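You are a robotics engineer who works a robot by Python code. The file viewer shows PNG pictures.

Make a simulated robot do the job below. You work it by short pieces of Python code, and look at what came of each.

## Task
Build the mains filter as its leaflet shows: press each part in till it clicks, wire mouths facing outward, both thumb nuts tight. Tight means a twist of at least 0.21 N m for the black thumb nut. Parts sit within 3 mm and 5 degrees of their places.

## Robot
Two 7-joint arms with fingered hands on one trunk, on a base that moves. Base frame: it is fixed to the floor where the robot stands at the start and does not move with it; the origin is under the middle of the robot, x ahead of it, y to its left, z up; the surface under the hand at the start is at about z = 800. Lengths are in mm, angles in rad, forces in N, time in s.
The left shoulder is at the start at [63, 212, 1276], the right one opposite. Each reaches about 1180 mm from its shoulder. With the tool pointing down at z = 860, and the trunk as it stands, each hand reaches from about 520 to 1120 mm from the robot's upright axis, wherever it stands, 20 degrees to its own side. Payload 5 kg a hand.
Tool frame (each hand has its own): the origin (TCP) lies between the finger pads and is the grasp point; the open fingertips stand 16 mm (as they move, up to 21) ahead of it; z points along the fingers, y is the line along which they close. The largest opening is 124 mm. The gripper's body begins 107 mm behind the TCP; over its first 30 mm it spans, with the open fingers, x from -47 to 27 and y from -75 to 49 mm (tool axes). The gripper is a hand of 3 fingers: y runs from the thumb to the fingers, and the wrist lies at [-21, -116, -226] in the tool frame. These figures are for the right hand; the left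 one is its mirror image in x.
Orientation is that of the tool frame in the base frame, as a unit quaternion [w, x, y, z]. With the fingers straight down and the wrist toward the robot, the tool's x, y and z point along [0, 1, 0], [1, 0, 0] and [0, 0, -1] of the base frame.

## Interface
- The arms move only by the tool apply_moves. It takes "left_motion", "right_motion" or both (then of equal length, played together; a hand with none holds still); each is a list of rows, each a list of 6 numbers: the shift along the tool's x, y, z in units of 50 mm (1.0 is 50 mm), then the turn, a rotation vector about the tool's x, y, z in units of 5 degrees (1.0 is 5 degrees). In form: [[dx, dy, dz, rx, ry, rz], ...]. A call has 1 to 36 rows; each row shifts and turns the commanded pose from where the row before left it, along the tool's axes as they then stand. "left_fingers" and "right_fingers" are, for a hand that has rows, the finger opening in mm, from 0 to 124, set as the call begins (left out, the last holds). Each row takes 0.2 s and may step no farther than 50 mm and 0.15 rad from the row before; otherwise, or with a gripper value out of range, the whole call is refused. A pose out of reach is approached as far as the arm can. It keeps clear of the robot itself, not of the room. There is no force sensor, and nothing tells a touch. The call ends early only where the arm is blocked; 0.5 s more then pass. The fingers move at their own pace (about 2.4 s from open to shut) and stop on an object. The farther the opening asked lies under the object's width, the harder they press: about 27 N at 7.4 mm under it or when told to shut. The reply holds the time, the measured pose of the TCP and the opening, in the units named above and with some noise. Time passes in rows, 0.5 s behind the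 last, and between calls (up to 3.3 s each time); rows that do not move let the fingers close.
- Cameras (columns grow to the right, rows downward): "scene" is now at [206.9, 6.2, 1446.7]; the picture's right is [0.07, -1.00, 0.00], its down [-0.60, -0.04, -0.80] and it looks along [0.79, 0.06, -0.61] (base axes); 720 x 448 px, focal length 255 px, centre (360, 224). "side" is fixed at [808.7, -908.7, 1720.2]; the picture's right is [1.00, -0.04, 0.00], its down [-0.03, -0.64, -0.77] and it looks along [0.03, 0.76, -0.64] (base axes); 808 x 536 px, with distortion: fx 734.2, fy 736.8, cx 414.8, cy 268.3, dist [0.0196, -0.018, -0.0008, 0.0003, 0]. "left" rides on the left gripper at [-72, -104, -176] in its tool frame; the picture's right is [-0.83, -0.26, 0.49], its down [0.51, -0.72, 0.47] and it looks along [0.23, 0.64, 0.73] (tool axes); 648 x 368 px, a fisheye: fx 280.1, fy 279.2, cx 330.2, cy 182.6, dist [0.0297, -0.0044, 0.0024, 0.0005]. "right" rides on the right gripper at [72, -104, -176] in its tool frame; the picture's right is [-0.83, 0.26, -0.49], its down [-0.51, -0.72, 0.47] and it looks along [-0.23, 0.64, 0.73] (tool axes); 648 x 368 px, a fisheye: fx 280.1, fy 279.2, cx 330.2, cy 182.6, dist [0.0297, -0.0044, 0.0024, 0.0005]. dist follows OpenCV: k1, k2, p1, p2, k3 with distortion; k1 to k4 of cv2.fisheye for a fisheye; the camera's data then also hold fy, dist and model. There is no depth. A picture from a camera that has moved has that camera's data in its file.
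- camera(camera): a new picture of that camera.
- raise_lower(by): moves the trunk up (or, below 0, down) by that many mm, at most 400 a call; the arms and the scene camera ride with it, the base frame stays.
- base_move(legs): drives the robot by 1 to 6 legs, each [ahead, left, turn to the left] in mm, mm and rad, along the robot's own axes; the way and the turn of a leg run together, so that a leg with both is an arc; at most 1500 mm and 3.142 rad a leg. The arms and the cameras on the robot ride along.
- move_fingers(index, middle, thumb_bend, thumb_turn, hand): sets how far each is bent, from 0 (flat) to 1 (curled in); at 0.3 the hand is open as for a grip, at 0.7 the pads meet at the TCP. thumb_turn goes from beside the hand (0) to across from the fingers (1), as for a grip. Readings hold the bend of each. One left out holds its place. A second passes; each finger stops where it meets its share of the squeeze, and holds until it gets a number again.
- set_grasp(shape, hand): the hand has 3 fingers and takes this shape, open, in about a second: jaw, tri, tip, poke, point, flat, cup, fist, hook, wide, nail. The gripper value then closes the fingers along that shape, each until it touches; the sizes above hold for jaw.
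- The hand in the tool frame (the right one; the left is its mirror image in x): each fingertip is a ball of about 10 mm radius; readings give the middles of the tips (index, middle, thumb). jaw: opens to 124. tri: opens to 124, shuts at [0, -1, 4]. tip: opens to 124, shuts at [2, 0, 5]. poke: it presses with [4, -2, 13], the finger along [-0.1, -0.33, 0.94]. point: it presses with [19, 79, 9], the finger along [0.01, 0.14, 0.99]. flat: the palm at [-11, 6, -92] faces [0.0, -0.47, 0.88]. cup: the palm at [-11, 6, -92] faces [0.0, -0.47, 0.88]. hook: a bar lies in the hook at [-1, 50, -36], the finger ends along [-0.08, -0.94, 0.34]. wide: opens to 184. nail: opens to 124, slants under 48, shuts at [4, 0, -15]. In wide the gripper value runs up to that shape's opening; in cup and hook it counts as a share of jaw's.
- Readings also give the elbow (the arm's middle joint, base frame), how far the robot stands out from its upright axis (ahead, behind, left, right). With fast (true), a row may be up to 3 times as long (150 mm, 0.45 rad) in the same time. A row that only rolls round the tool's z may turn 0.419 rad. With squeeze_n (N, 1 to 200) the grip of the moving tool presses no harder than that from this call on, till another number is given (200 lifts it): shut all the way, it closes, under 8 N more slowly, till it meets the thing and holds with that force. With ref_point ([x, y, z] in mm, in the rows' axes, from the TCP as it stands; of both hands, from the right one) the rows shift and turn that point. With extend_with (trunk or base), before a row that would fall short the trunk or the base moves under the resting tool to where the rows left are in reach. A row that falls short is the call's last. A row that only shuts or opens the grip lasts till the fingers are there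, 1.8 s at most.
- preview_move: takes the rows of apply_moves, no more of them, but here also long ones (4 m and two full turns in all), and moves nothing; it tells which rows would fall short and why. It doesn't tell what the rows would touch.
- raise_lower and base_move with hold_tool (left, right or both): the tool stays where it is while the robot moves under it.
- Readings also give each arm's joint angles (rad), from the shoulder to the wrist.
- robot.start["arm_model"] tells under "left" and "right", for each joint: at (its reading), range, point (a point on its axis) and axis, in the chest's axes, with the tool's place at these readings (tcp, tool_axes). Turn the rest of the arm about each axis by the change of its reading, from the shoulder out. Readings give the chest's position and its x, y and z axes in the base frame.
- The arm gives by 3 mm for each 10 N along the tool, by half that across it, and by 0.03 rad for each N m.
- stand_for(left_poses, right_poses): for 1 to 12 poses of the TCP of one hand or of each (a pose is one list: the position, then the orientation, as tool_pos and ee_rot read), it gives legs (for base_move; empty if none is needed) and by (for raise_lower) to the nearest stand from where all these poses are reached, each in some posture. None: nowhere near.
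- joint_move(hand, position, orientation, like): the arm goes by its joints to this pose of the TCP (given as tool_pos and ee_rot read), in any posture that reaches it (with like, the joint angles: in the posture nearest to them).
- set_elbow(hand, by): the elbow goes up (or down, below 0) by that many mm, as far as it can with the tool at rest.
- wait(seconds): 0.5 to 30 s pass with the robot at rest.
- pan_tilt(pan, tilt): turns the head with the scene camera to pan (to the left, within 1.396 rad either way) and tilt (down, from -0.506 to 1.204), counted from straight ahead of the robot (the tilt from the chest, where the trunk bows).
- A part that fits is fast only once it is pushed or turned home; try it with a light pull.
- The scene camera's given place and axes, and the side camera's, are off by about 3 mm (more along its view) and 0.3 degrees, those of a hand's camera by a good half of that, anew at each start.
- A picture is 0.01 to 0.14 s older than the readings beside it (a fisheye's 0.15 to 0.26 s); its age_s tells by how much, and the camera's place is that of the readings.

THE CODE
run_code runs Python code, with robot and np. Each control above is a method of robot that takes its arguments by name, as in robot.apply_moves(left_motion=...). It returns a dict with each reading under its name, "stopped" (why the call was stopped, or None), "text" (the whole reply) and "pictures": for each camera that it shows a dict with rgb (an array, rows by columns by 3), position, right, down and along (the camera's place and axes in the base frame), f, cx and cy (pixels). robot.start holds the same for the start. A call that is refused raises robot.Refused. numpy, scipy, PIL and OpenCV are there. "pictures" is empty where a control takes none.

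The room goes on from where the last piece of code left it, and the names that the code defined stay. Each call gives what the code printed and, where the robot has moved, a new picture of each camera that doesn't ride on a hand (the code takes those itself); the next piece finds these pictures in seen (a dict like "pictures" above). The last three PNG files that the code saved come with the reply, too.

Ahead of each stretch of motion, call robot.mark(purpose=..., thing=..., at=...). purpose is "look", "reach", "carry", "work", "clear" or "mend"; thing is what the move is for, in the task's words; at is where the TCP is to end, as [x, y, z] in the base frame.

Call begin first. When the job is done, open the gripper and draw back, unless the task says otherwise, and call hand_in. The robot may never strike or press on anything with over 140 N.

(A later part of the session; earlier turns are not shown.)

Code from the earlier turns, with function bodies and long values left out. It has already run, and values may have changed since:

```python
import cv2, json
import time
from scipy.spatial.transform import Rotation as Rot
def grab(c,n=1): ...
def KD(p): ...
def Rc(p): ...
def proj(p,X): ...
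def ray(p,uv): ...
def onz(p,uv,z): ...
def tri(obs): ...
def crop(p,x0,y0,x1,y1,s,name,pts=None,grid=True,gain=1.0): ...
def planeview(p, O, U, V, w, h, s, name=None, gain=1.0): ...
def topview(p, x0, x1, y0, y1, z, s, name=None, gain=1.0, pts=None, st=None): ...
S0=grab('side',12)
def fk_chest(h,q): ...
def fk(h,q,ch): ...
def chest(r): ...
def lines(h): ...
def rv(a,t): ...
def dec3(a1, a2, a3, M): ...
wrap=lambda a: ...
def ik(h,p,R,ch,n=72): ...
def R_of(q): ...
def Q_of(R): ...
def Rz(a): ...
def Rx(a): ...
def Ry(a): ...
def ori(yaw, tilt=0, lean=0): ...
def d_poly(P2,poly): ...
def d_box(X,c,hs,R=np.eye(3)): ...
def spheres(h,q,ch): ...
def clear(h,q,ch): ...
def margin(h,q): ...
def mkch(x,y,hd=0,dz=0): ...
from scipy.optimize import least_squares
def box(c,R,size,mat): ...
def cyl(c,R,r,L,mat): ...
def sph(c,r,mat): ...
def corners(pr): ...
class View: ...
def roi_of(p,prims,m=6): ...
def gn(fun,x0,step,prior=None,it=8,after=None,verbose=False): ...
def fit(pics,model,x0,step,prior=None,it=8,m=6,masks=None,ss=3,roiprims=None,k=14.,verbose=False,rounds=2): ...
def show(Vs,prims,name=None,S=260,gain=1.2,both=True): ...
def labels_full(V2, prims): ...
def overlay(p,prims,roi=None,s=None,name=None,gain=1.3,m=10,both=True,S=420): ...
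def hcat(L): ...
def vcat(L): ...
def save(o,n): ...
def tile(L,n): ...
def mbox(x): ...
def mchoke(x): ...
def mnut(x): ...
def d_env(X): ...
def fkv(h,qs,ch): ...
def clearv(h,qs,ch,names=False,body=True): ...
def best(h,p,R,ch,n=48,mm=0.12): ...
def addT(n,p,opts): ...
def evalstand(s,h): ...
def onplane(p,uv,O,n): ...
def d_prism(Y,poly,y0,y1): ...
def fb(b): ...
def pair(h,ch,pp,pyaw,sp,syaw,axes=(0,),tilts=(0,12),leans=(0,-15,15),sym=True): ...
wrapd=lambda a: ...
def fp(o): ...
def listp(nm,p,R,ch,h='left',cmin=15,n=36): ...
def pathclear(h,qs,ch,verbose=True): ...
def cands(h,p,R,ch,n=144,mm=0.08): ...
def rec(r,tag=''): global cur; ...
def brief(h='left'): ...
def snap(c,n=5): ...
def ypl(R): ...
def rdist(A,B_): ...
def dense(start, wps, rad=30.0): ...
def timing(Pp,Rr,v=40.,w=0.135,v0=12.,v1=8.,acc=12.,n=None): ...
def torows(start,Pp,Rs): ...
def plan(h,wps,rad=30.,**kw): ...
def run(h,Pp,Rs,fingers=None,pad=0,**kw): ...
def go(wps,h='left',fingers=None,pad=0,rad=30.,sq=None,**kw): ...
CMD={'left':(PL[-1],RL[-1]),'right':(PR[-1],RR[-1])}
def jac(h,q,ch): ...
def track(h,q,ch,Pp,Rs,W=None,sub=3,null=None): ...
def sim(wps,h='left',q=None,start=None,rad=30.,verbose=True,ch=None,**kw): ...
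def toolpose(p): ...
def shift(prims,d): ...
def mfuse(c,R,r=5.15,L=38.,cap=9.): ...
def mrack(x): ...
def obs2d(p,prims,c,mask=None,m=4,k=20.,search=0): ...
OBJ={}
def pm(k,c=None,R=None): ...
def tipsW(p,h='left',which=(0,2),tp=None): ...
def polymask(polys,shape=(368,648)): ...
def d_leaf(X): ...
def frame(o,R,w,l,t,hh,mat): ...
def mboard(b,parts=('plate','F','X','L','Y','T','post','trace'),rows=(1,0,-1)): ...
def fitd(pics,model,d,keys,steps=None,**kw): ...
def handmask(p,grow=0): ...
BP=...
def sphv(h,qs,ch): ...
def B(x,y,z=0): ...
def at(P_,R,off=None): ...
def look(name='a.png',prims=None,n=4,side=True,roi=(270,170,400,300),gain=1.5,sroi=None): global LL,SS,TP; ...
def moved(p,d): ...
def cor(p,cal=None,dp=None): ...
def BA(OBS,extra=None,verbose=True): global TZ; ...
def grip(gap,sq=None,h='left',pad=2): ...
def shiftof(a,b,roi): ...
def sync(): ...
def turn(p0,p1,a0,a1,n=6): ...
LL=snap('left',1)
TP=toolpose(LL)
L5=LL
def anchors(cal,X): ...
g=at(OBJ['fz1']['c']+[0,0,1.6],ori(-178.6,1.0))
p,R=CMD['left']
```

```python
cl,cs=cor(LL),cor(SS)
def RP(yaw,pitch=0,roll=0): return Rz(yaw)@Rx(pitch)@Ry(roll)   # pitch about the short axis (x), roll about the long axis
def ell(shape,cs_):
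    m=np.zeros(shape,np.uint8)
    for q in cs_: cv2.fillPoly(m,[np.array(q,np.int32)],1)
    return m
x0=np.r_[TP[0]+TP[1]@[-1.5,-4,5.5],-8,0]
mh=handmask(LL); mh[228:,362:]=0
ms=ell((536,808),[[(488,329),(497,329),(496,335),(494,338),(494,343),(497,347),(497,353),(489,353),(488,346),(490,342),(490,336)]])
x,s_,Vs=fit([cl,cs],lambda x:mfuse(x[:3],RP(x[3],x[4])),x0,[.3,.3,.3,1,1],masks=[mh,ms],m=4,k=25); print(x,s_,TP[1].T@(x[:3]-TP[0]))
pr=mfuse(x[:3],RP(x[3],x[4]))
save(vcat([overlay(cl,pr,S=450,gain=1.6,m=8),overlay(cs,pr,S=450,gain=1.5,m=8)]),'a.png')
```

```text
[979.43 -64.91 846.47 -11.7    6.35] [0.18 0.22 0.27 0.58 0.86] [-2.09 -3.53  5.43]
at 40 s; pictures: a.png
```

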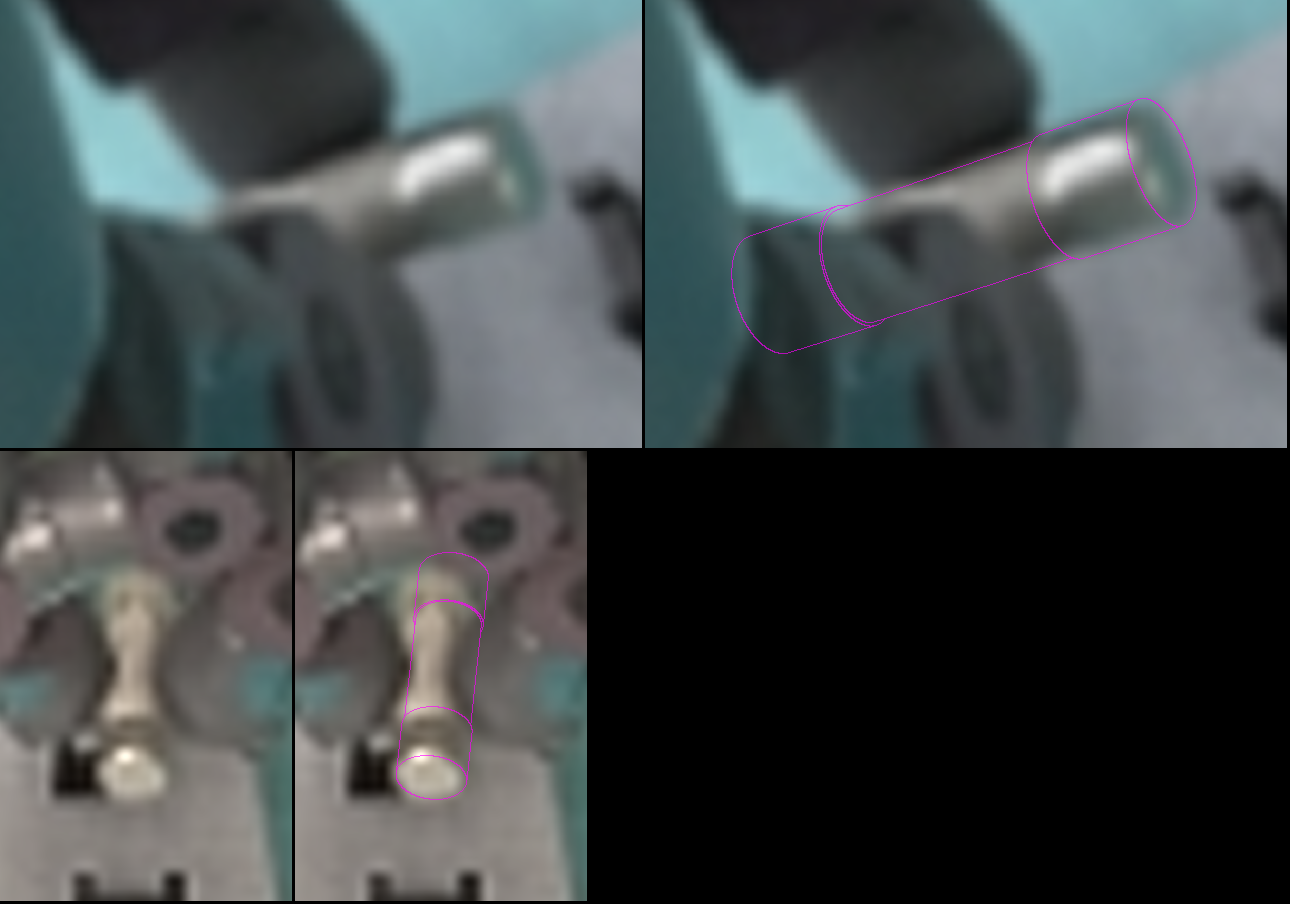

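```python
def two(x):
    pr=mfuse(x[:3],RP(x[3],x[4])); save(vcat([overlay(cl,pr,S=400,gain=1.6,roi=(305,222,365,265)),overlay(cs,pr,S=520,gain=1.5,roi=(478,324,508,358))]),'a.png')
crop(cs,478,324,508,358,26,'b.png',gain=1.5)
ms=ell((536,808),[[(487,329),(494,328),(495,331),(497,333),(495,337),(493,339),(493,343),(497,347),(497,353),(489,353),(489,346),(490,342),(490,337),(487,334)]])
for y0 in (-8,):
    x,s_,Vs=fit([cl,cs],lambda x:mfuse(x[:3],RP(x[3],x[4])),[978.5,-65,845,y0,1],[.3,.3,.3,1,1],masks=[mh,ms],m=4,k=25,rounds=1); print(x,s_,TP[1].T@(x[:3]-TP[0]))
two(x)
```

```text
[978.9  -65.58 846.13 -11.06   2.6 ] [0.19 0.21 0.29 0.55 1.1 ] [-1.42 -2.99  5.77]
at 40 s; pictures: b.png, a.png
```

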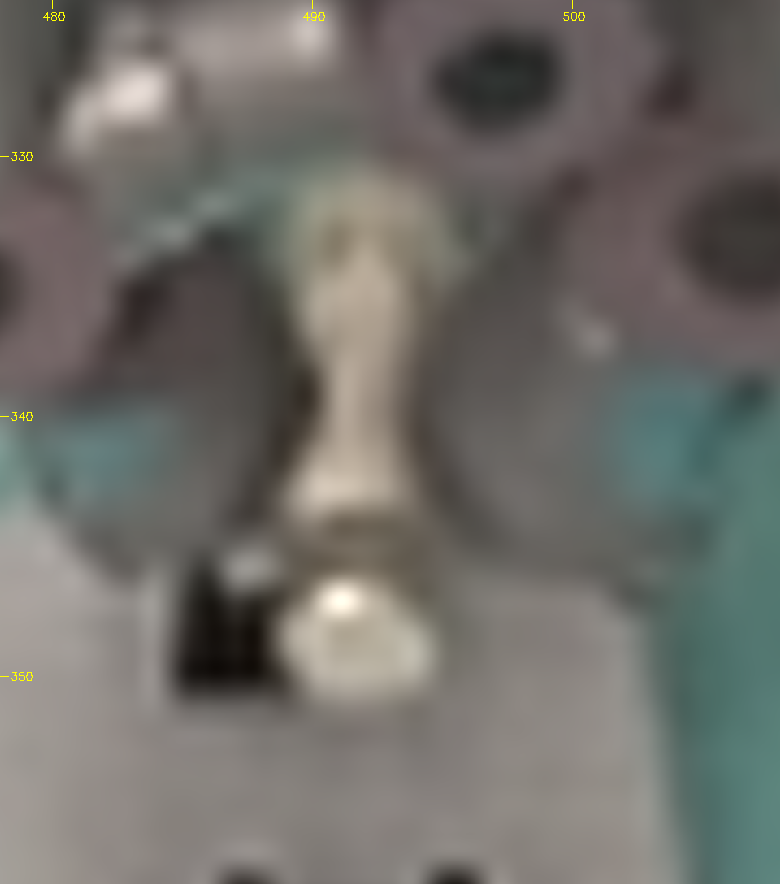

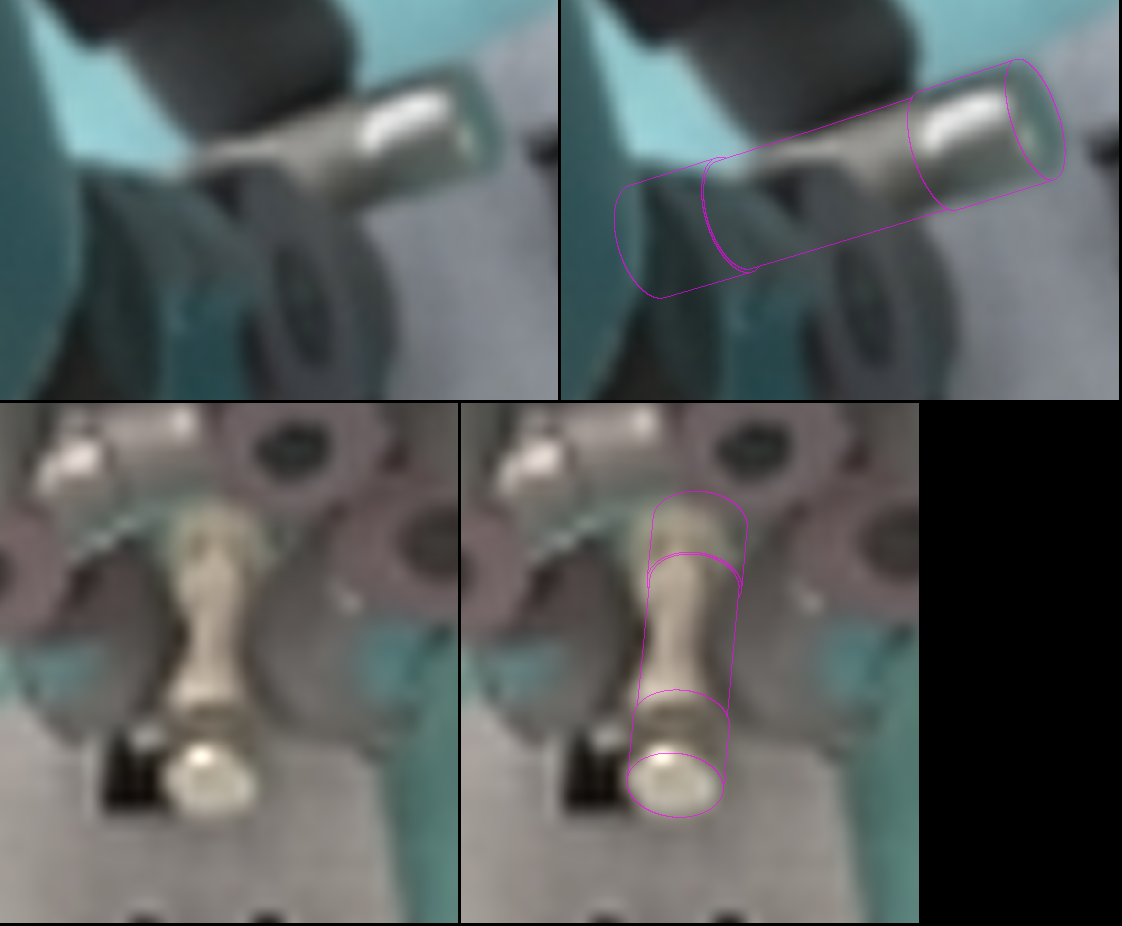

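```python
BP.update(x=1022.3,y=152.5,z=813.3,eh=14.,et=2.5,ew=9.,ey=21.,cb=6.)
def mboard(b,parts=('plate','F','X','L','Y','T','post','trace','pad'),rows=(1,0,-1)):
    o=np.array([b['x'],b['y'],b['z']]); R=Rz(b['yaw']); P_=[]; g=2*b['gap']
    if 'plate' in parts:
        P_+=[box(o-[0,0,0.8],R,[b['cw'],b['cl'],1.6],'_pcb'),box(o-[0,0,1.6+b['pt']/2],R,[b['pw'],b['pl'],b['pt']],'plate')]
    for i in rows:
        at=lambda y,z=0,x=0:o+R@[i*b['pitch']+x,y,z]
        if 'trace' in parts: P_.append(box(at(8,0),R,[6,190,0.1],'_tr'))
        for k,key,w,l,pd in [('X','yX',16,28,7.5),('L','yL',b['Lw'],b['Ll'],10),('Y','yY',13,18,5)]:
            if k in parts:
                P_+=frame(at(b[key]),R,w+g,l+g,b['ft'],b['fh'],'fr')
                if 'pad' in parts: P_+=[box(at(b[key]+s*pd,0),R,[6,4,0.3],'_pad') for s in(-1,1)]
        if 'F' in parts:
            P_.append(box(at(b['yF'],b['hh']/2),R,[b['hw'],b['hl'],b['hh']],'hold'))
            for s in(-1,1):
                P_.append(box(at(b['yF']+s*b['ey'],b['eh']/2),R,[b['ew'],b['et'],b['eh']],'hold'))
                for t in(-1,1): P_.append(box(at(b['yF']+s*b['cy'],(b['ch']+b['hh'])/2,t*b['cs']),R,[1.2,b['cl_'],b['ch']-b['hh']],'clip'))
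    if 'T' in parts:
        for s,m in((1,'fg'),(-1,'fo')):
            P_+=frame(o+R@[0,s*b['yT'],0],R,46+2*b['gT'],18+2*b['gT'],b['ft'],b['fh'],m)
            if 'pad' in parts: P_+=[box(o+R@[j*14,s*b['yT'],0],R,[6,4,0.3],'_pad') for j in(-1,0,1)]
    if 'post' in parts:
        for s in(-1,1):
            for t in(-1,1):
                c=o+R@[s*b['px'],t*b['py'],0]; P_.append(cyl(c+[0,0,b['ph']/2],R,b['pr'],b['ph'],'post'))
                L=b['sh'] if s*t<0 else b['sh']*0.5
                P_.append(cyl(c+[0,0,b['ph']+L/2],R,b['sr'],L,'_stud'))
    return P_
def textmask(p,b,grow=1):
    # keep only the board's top, without the white print
    a=p['f32']; m=handmask(p,2); H,W=m.shape
    o=np.array([b['x'],b['y'],b['z']]); R=Rz(b['yaw']); t=np.linspace(-1,1,15)
    ring=np.r_[np.c_[t*84,t*0+135],np.c_[t*0+84,-t*135],np.c_[-t*84,t*0-135],np.c_[t*0-84,t*135]]
    ins=np.zeros((H,W),np.uint8); cv2.fillPoly(ins,[np.round(proj(p,o+np.c_[ring,np.zeros(len(ring))]@R.T)).astype(np.int32)],1)
    md=np.median(a[(ins>0)&(m>0)][:,2]) if ((ins>0)&(m>0)).any() else 50
    wh=((a.min(-1)>md*1.55+12)&(ins>0)).astype(np.uint8); wh=cv2.dilate(wh,np.ones((2*grow+1,2*grow+1),np.uint8))
    return m*(1-wh)*cv2.dilate(ins,np.ones((25,25),np.uint8))
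L6=LL; S7=SS
cS=cor(S0); c5=cor(L5); c6=cor(L6)
t=time.time(); ps=[cS,c5]; mks=[textmask(p,BP) for p in ps]
BP,Vs=fitd(ps,mboard,BP,['x','y','z','yaw'],masks=mks,m=2,ss=2,it=4,rounds=1,k=20)
BP,Vs=fitd(ps,mboard,BP,['x','y','z','yaw','pitch','yF','yX','yL','yY','yT','fh','ft','gap','gT','Lw','Ll'],masks=mks,m=2,ss=2,it=5,rounds=1,k=12)
print(time.time()-t)
overlay(c5,mboard(BP),roi=(395,30,648,320),s=4.5,gain=2,both=False,name='a.png');
```

```text
x=1021.91 y=153.48 z=813.30 yaw=4.92
x=1021.84 y=153.52 z=813.89 yaw=4.98 pitch=51.97 yF=77.05 yX=24.02 yL=-27.77 yY=-77.95 yT=123.14 fh=8.21 ft=4.57 gap=-0.74 gT=-0.81 Lw=24.05 Ll=37.87
82.09511852264404
at 40 s; pictures: a.png
```

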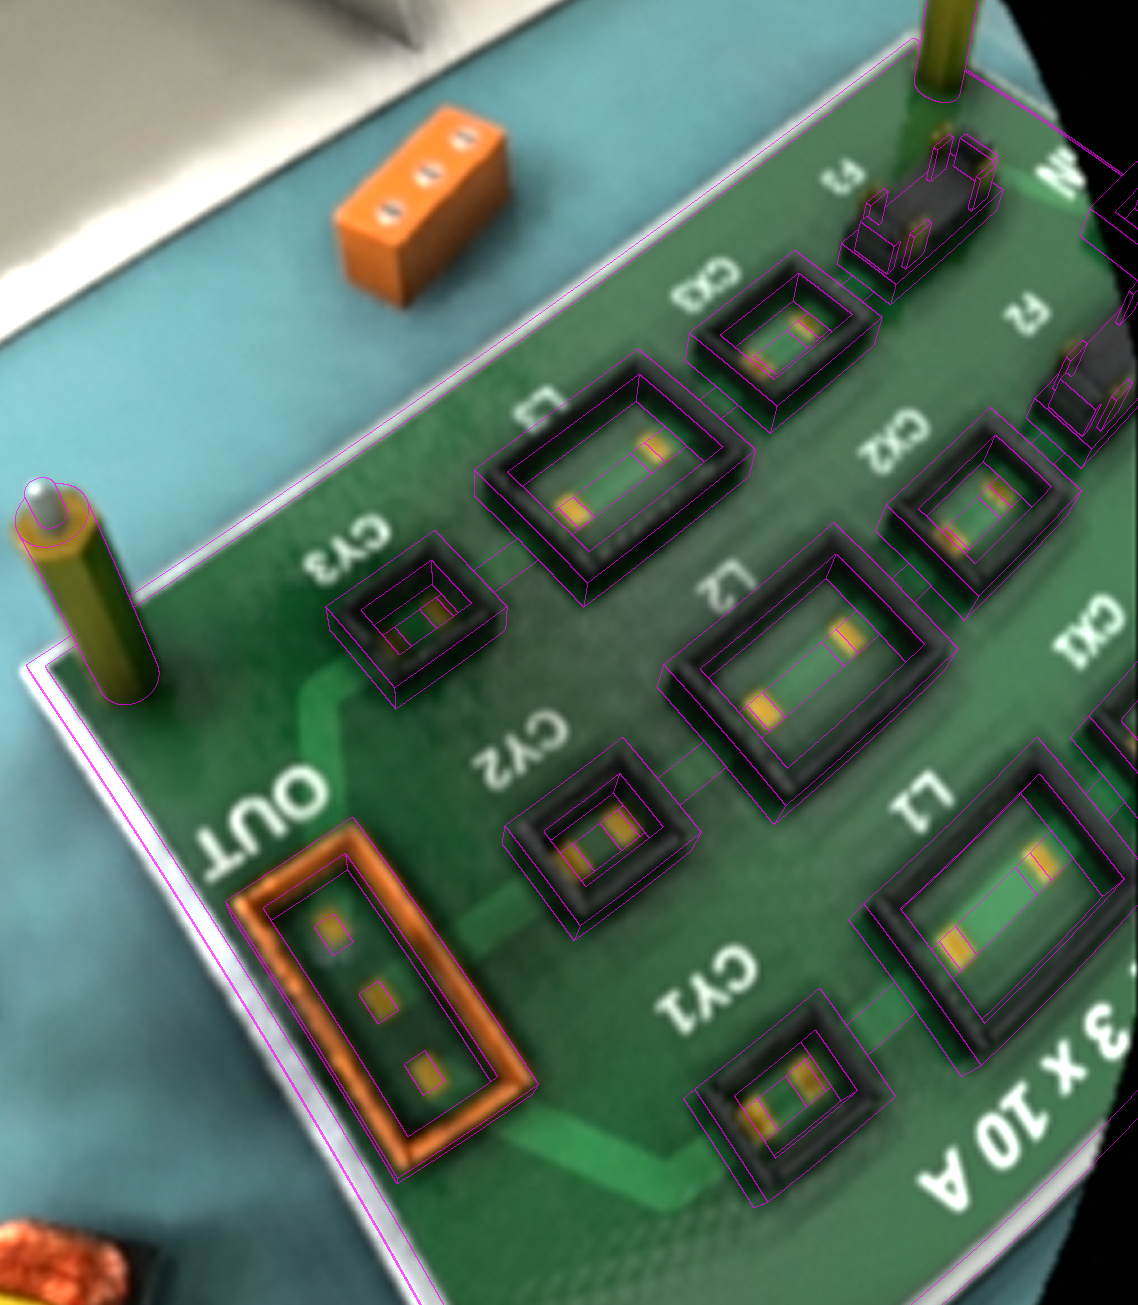

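```python
def locate(p,parts=('X','L','Y','T','pad','trace','plate','post','F'),rot=True,mask=None,extra=[],it=5,verbose=True,rows=(1,0,-1)):
    # camera pose correction from the board: shift of the camera (world), turn about the board point nearest the TCP
    q=cor(p,dp=np.zeros(6)); pr=mboard(BP,parts,rows)+extra; m=textmask(q,BP)
    if mask is not None: m=m*mask
    ys,xs=np.nonzero(m); V=View(q,(xs.min(),ys.min(),xs.max(),ys.max()),ss=2,mask=m)
    x,sd,c=gn(lambda d:V.resid(pr,moved(q,d)),np.zeros(6),[.4,.4,.5]+[.12 if rot else 0]*3,prior=[None]*3+[.05]*3,it=it,after=lambda:V.reweight(14))
    if verbose: print('dp',x,'sd',sd)
    return x
t=time.time()
for p in (L5,L6): locate(p,rot=False); locate(p)
print(time.time()-t)
```

```text
dp [ 0.07 -0.02  0.23  0.    0.    0.  ] sd [0.02 0.02 0.04 0.   0.   0.  ]
dp [ 0.16  0.33  0.55 -0.11  0.04 -0.03] sd [0.07 0.05 0.05 0.01 0.02 0.01]
dp [-1.44 -0.44 -0.03  0.    0.    0.  ] sd [0.02 0.02 0.05 0.   0.   0.  ]
dp [-0.7   0.26  0.07 -0.15  0.11  0.14] sd [0.07 0.05 0.06 0.01 0.02 0.01]
38.828187465667725
at 40 s; pictures: none, as the robot has not moved
```

```python
L6['dp']=np.array([-1.44,-0.44,0,0,0,0]); cl=cor(L6); cs=cor(S7)
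def tpose(p):
    # tool pose with the picture's own correction
    raw=p.get('raw',p); t,R=toolpose(raw); d=raw.get('dp')
    if d is None: return t,R
    Q=Rot.from_rotvec(np.radians(d[3:])).as_matrix(); c=cor(raw,dp=np.zeros(6))['position']
    return c+d[:3]+Q@(t-c),Q@R
x,s_,Vs=fit([cl,cs],lambda x:mfuse(x[:3],RP(x[3],x[4])),[978,-65,845.5,-8,1],[.3,.3,.3,1,1],masks=[mh,ms],m=4,k=25,rounds=1); print(x,s_)
two(x)
tp=tpose(L6); HELD=(tp[1].T@(x[:3]-tp[0]),tp[1].T@RP(x[3],x[4])); print(HELD[0])
def toolfor(c,Rp,held=None):
    t,Rh=held or HELD; R=Rp@Rh.T; return np.array(c)-R@t,R
g=toolfor(B(-52,77.5,32),Rz(BP['yaw'])); print(g[0],ypl(g[1]))
sync()
w=[(CMD['left'][0]+[0,10,55],CMD['left'][1]),(g[0]+[0,-30,60],g[1]),g]
sim(w,rad=40);
```

```text
[977.86 -66.17 846.41  -9.47   2.09] [0.16 0.2  0.25 0.55 0.94]
[-1.26 -3.38  5.49]
[960.29 224.27 851.39] [-164.31    0.62   -2.17]
rows 11 minclr 21 wrist/Bwall @1 [975. -52. 895.] | end clr 30 wrist/Bwall | margin 0.33 @10 | dq 0.07 err 0.0 | qend [ 1.52  0.76 -1.87  1.05  2.01 -1.64 -2.67]
at 40 s; pictures: a.png
```

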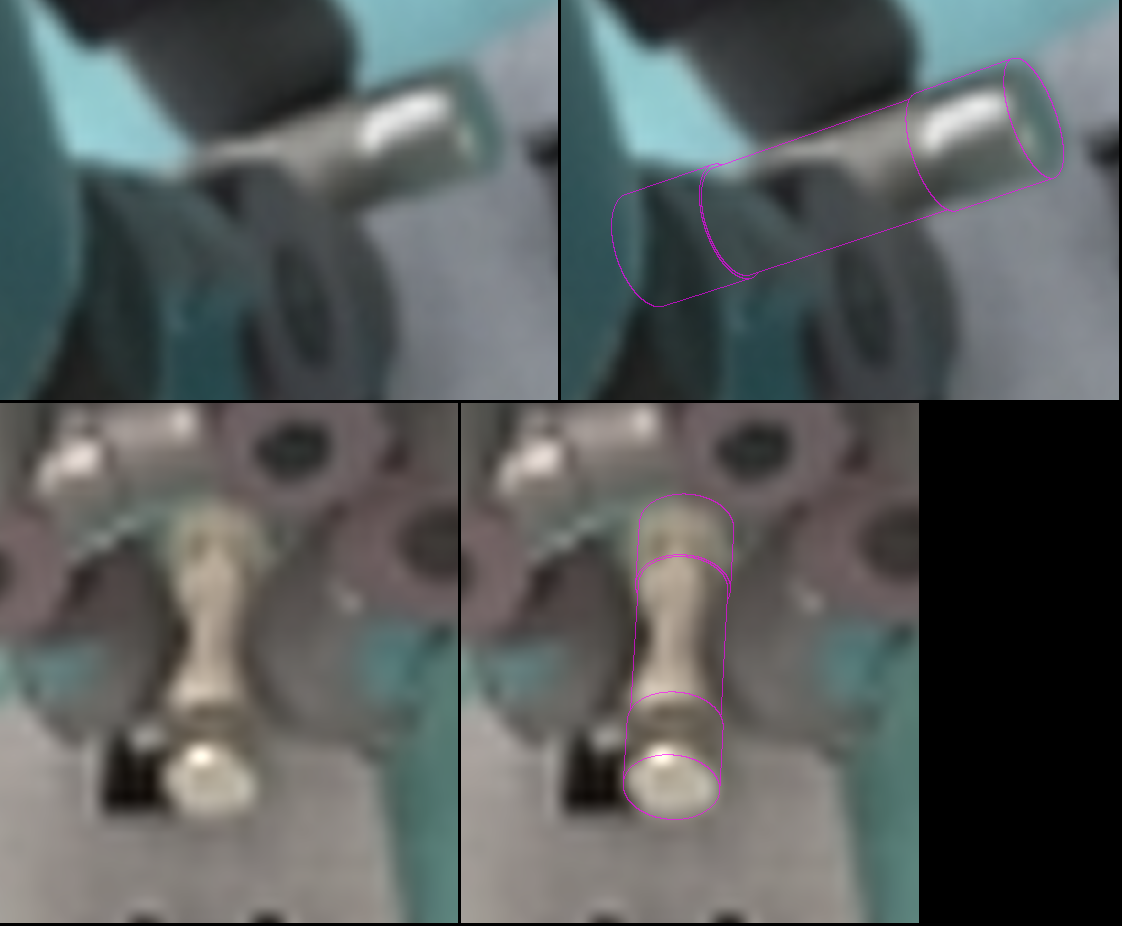

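```python
robot.mark(purpose='carry',thing='fuse',at=g[0].round(1).tolist())
g=toolfor(B(-52,77.5,32),RP(BP['yaw'],1.0))
w=[(CMD['left'][0]+[0,10,68],CMD['left'][1]),(g[0]+[0,-25,68],g[1]),g]
qs,c,mg=sim(w,rad=40)
go(w,rad=40,pad=3,v1=5); brief()
def heldpr(k,tp,held=None):
    t,Rh=held or HELD; return pm(k,tp[0]+tp[1]@t,tp[1]@Rh)
look(prims=lambda:mboard(BP,('F',))+heldpr('fz',TP))
crop(LL,0,0,648,368,2.2,'b.png',gain=1.6);
```

```text
rows 12 minclr 21 wrist/Bwall @2 [974. -33. 918.] | end clr 29 wrist/Bwall | margin 0.33 @8 | dq 0.06 err 0.0 | qend [ 1.52  0.76 -1.88  1.05  2.   -1.64 -2.65]
t 43.3 stop None | left [958.2, 223.8, 850.8] gap 1.7 q [ 1.52  0.76 -1.88  1.06  1.99 -1.63 -2.64] E [683.6, 317.4, 1276.7] clr 33 wrist/Bwall chest [305.7, -199.8, 1372.9]
tool [959.3  224.47 851.98] [-164.07    1.06   -0.83] err [-1.    0.29  0.62] tips [[-3.9, 8.4, 6.0], [13.3, -2.5, -71.1], [-1.7, -15.1, 2.7]] gap 1.7
at 43 s; pictures: scene, side, a.png, b.png
```

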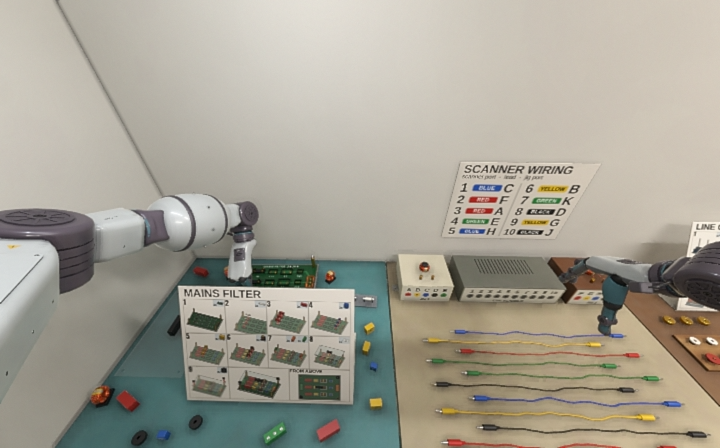

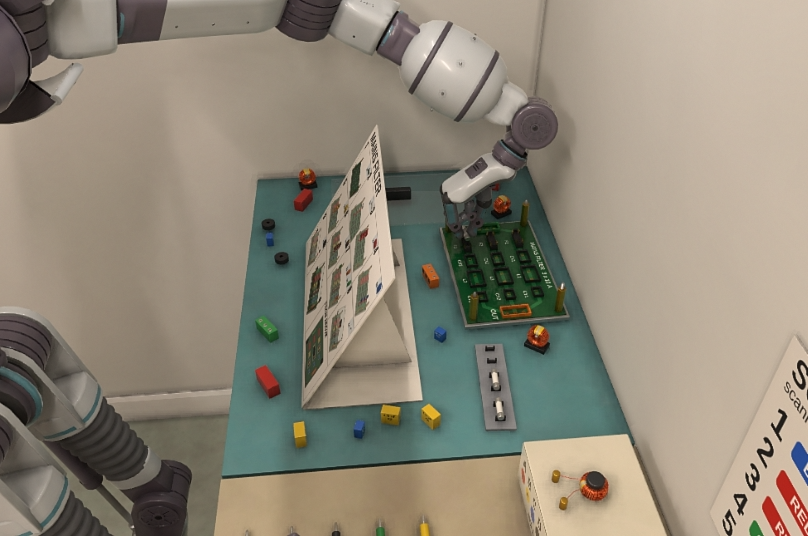

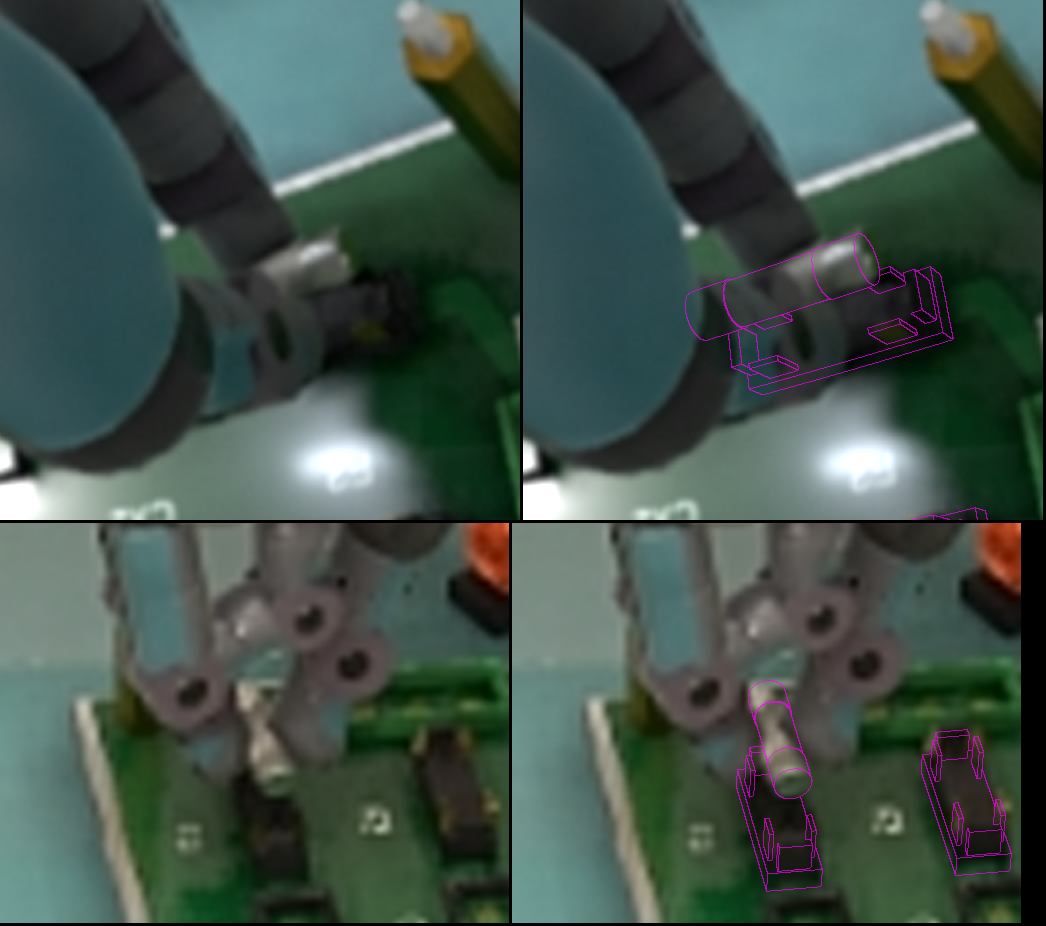

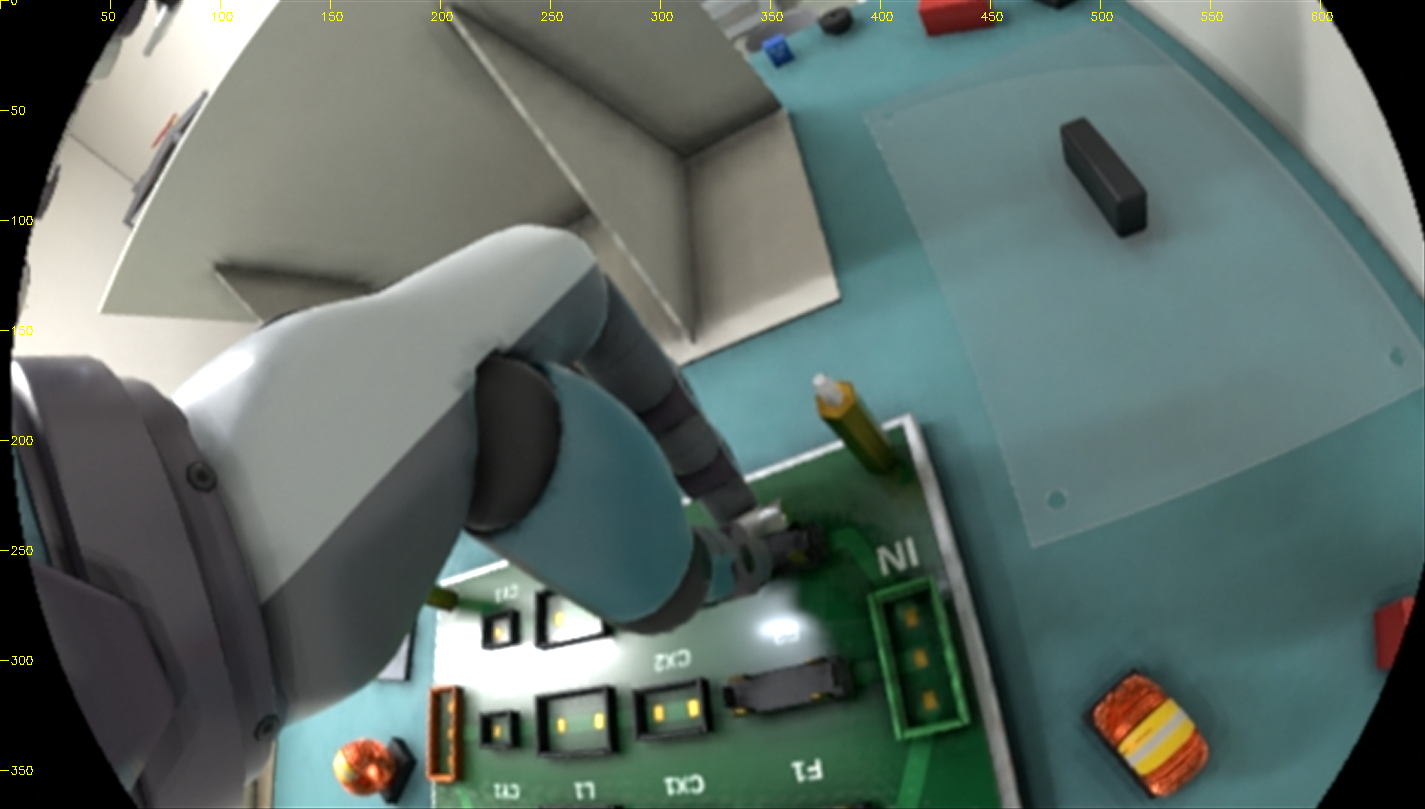

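```python
L7=LL; S8=SS
PLACED={}
def sockets(b):
    d={}
    for i,r in ((1,1),(0,2),(-1,3)):
        for k in 'FXLY': d[k+str(r)]=mboard(b,(k,'pad'),(i,))
    T=mboard(b,('T','pad')); d['IN']=T[:7]; d['OUT']=T[7:]
    Pp=mboard(b,('post',))
    for j,n in enumerate(['Pnr','Pnl','Pfr','Pfl']): d[n]=Pp[2*j:2*j+2]
    for k,pr in PLACED.items(): d[k]=(d[k] if k[0]!='F' or pr[0]['m']!='red' else [])+pr
    return d
def sockviews(q,names=None,minvis=0.6,mask=None,ss=2):
    S_=sockets(BP); m=handmask(q,2)
    if mask is not None: m=m*mask
    out=[]; allp=mboard(BP,('plate','trace'))+sum(S_.values(),[])
    for n,pr in S_.items():
        if names is not None and n not in names: continue
        c=np.mean([x['c'] for x in pr],0); v=c-q['position']
        if v@q['along']<0.3*np.linalg.norm(v): continue
        x0,y0,x1,y1=roi_of(q,pr,4); H,W=m.shape
        a=(x1-x0)*(y1-y0); xs=slice(int(max(x0,0)),int(max(min(x1,W),0))); ys=slice(int(max(y0,0)),int(max(min(y1,H),0)))
        if m[ys,xs].sum()<minvis*a or (x1-x0)<17: continue
        hull=np.zeros((H,W),np.uint8); cv2.fillConvexPoly(hull,cv2.convexHull(np.round(proj(q,np.concatenate([corners(x) for x in pr]))).astype(np.int32)),1)
        V=View(q,(x0,y0,x1,y1),ss=ss,mask=m*cv2.dilate(hull,np.ones((9,9),np.uint8)))
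        UV=proj(q,np.concatenate([corners(x) for x in allp])).reshape(-1,8,2); lo=UV.min(1); hi=UV.max(1)
        near=[x for x,l,h_ in zip(allp,lo,hi) if l[0]<x1 and h_[0]>x0 and l[1]<y1 and h_[1]>y0 and (n[0]=='P' or n in('IN','OUT') or x['m'] not in('_pcb','plate'))]
        out.append((n,V,near))
    return out
def locate(p,names=None,mask=None,it=5,rot=0.05,each=False,setit=True,minvis=0.6):
    raw=p.get('raw',p); q=cor(raw,dp=np.zeros(6)); SV=sockviews(q,names,minvis,mask)
    def fun(d):
        q2=moved(q,d); return np.concatenate([V.resid(pr,q2) for n,V,pr in SV])
    def after():
        for n,V,pr in SV: V.reweight(14)
    x,sd,c=gn(fun,np.zeros(6),[.4,.4,.5]+[.12 if rot else 0]*3,prior=[None]*3+[rot/4 if rot else None]*3,it=it,after=after)
    print('dp',x,'sd',sd[:3],[n for n,_,_ in SV])
    if each:
        q2=moved(q,x)
        for n,V,pr in SV:
            y,_,_=gn(lambda d:V.resid(shift(pr,Rz(BP['yaw'])@np.r_[d,0]),q2),[0,0],[.4,.4],it=4); print('  ',n,y,end='')
        print()
    if setit: raw['dp']=x
    return x
t=time.time(); locate(L7,each=True,names=['F2','X2','L2','Y2','IN','Pnl','Y3','OUT']); print(time.time()-t)
cl=cor(L7)
overlay(cl,mboard(BP,('F','T','X')),roi=(315,280,400,340),s=9,gain=2.0,name='a.png')
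save(hcat([overlay(c5,mboard(BP,('F',)),roi=(572,48,626,100),s=8,gain=2.4),overlay(cS,mboard(BP,('F',)),roi=(480,225,504,255),s=13,gain=2.4)]),'b.png')
```

```text
dp [-0.94 -2.28 -0.22 -0.01  0.   -0.01] sd [0.06 0.05 0.07] ['F2', 'X2', 'L2', 'Y2', 'Y3', 'IN', 'OUT', 'Pnl']
   F2 [-0.53 -0.83]   X2 [ 0.24 -0.27]   L2 [0.82 0.03]   Y2 [ 0.67 -0.31]   Y3 [-1.19  0.05]   IN [-0.19  0.59]   OUT [0.02 0.45]   Pnl [0. 0.]
6.522978067398071
at 43 s; pictures: a.png, b.png
```

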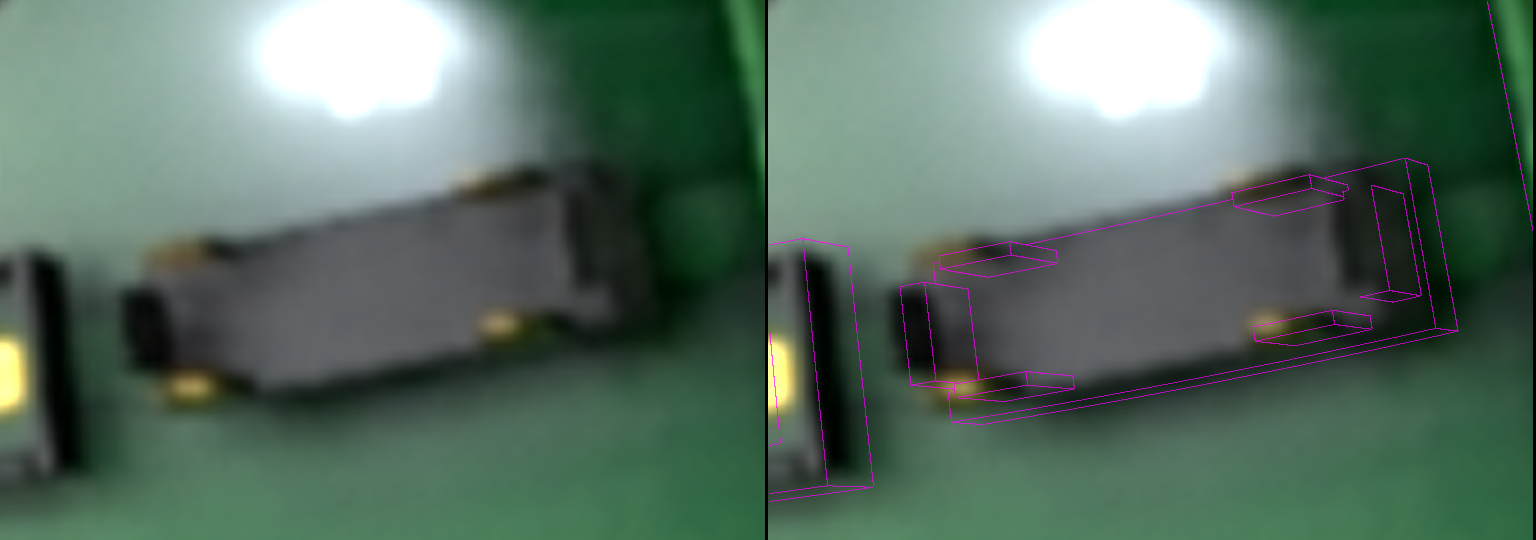

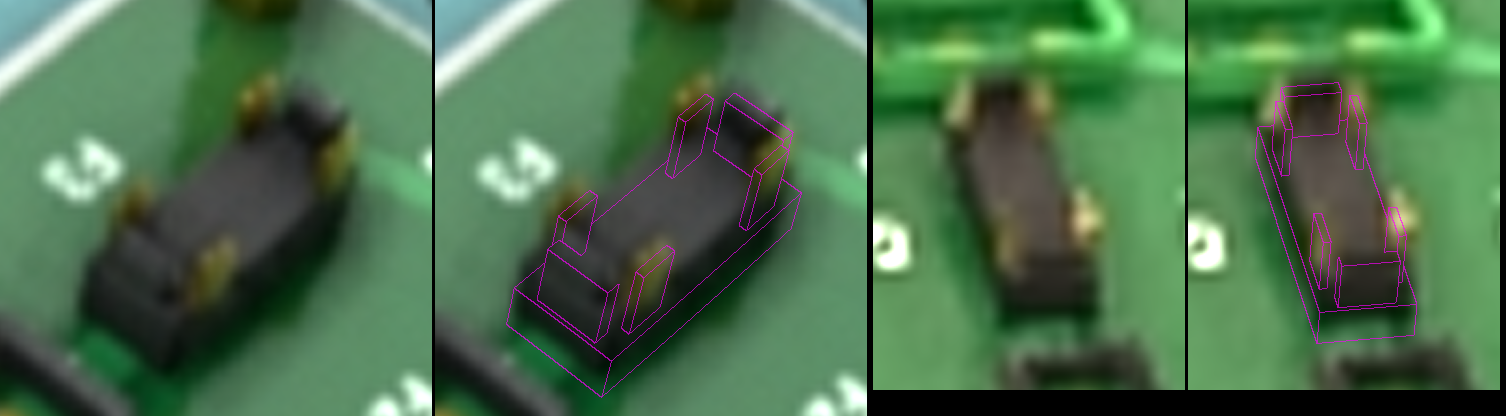

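```python
locate(L7,each=True,names=['F2','X2','L2','Y2','IN','Pnl','Y3','OUT'],rot=2)
cl=cor(L7); c5=cor(L5); cS=cor(S0)
BP.update(hw=13,hl=45,hh=8,ch=18,cs=6.3,eh=16,yF=78)
def mhold(b,rows):
    o=np.array([b['x'],b['y'],b['z']]); R=Rz(b['yaw']); P_=[]
    for i in rows:
        at_=lambda y,z=0,x=0:o+R@[i*b['pitch']+x,y,z]
        P_.append(box(at_(b['yF'],b['hh']/2),R,[b['hw'],b['hl'],b['hh']],'hold'))
        for s in(-1,1):
            P_.append(box(at_(b['yF']+s*b['ey'],b['eh']/2),R,[b['ew'],b['et'],b['eh']],'hold'))
            for t in(-1,1): P_.append(box(at_(b['yF']+s*b['cy'],(b['ch']+b['hh'])/2,t*b['cs']),R,[1.6,b['cl_'],b['ch']-b['hh']],'clip'))
    return P_
keys=['yF','hw','hl','hh','cy','cs','ch','ey','eh']
VV=[(View(p,roi_of(p,mhold(BP,(r,)),4),ss=4,mask=handmask(p)),r) for p,r in [(cl,0),(c5,-1),(cS,0),(cS,1),(cS,-1)]]
def fun(x):
    b=dict(BP,**dict(zip(keys,x))); return np.concatenate([V.resid(mhold(b,(r,))) for V,r in VV])
x,sd,c=gn(fun,[BP[k] for k in keys],[.4]*len(keys),it=8,after=lambda:[V.reweight(12) for V,r in VV]); print(dict(zip(keys,x.round(2))),sd)
b2=dict(BP,**dict(zip(keys,x)))
save(vcat([overlay(cl,mhold(b2,(0,)),roi=(320,290,395,335),s=9,gain=2.0),hcat([overlay(c5,mhold(b2,(-1,)),roi=(572,48,626,100),s=8,gain=2.4),overlay(cS,mhold(b2,(0,)),roi=(480,225,504,255),s=11,gain=2.4)])]),'a.png')
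```

```text
dp [-0.15 -1.88 -1.5  -0.26  0.18 -0.22] sd [0.14 0.07 0.09] ['F2', 'X2', 'L2', 'Y2', 'Y3', 'IN', 'OUT', 'Pnl']
   F2 [-0.67 -0.86]   X2 [ 0.1 -0.3]   L2 [0.54 0.02]   Y2 [ 0.18 -0.4 ]   Y3 [-1.69  0.29]   IN [-0.16  0.43]   OUT [-0.55  0.01]   Pnl [ 0.23 -0.07]
{'yF': np.float64(77.46), 'hw': np.float64(13.24), 'hl': np.float64(41.12), 'hh': np.float64(8.89), 'cy': np.float64(14.99), 'cs': np.float64(5.36), 'ch': np.float64(15.27), 'ey': np.float64(18.94), 'eh': np.float64(14.46)} [0.13 0.19 0.38 0.31 0.29 0.12 0.38 0.17 0.34]
at 43 s; pictures: a.png
```

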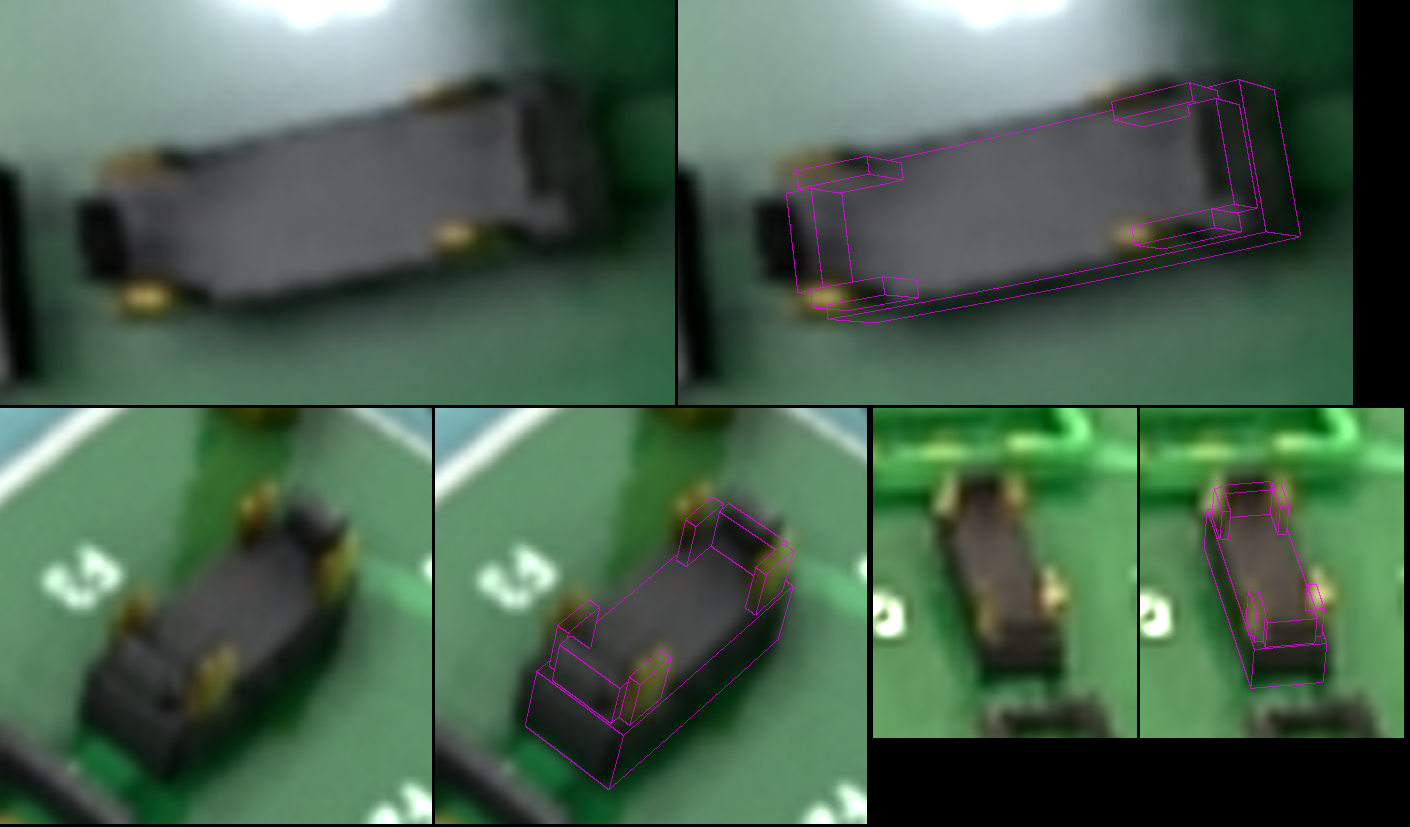

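```python
locate(L7,names=['X2','L2','Y2','IN','Pnl','OUT'],rot=0.3); cl=cor(L7)
ob=[(cl,0,np.array([(132,165),(143,297),(440,92),(453,235)])/9+[320,290],[(-1,-1),(1,-1),(-1,1),(1,1)]),
    (c5,-1,np.array([(132,204),(217,255),(258,95),(342,140)])/8+[572,48],[(-1,-1),(1,-1),(-1,1),(1,1)]),
    (cS,0,np.array([(75,85),(140,88),(178,185),(115,205)])/11+[480,225],[(-1,1),(1,1),(1,-1),(-1,-1)])]
f=lambda x:np.concatenate([(proj(p,np.array([B(r*52+x[4]+a*x[2],x[0]+b*x[1],x[3]) for a,b in sg]))-uv).ravel() for p,r,uv,sg in ob])
s=least_squares(f,[78,14,6.5,16,0]); print(s.x,s.fun)
b2.update(yF=78,hw=13.5,hl=44,hh=8,cy=14.5,cs=6.3,ch=18,ey=20.7,eh=17,cl_=6)
save(vcat([overlay(cl,mhold(b2,(0,)),roi=(320,290,395,335),s=9,gain=2.0),hcat([overlay(c5,mhold(b2,(-1,)),roi=(572,48,626,100),s=8,gain=2.4),overlay(cS,mhold(b2,(0,)),roi=(480,225,504,255),s=11,gain=2.4)])]),'a.png')
cs=cor(S8); tp=tpose(L7); pr=heldpr('fz',tp)
save(vcat([overlay(cl,pr+mhold(b2,(-1,)),S=450,gain=2.2,roi=(310,220,385,272)),overlay(cs,pr,S=520,gain=2,roi=(452,217,480,250))]),'b.png')
```

```text
dp [-1.07 -2.26 -1.63 -0.25  0.04 -0.24] sd [0.17 0.07 0.1 ] ['X2', 'L2', 'Y2', 'IN', 'OUT', 'Pnl']
[75.5  14.65  5.94 17.17 -0.45] [-0.48  0.14  0.09  0.3  -0.02  0.57  1.08  0.24 -0.1  -0.95 -0.73 -0.22 -0.31 -0.15 -1.03  0.83  0.4   0.5   0.33 -0.24  0.03 -0.01 -0.18 -1.34]
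at 43 s; pictures: a.png, b.png
```

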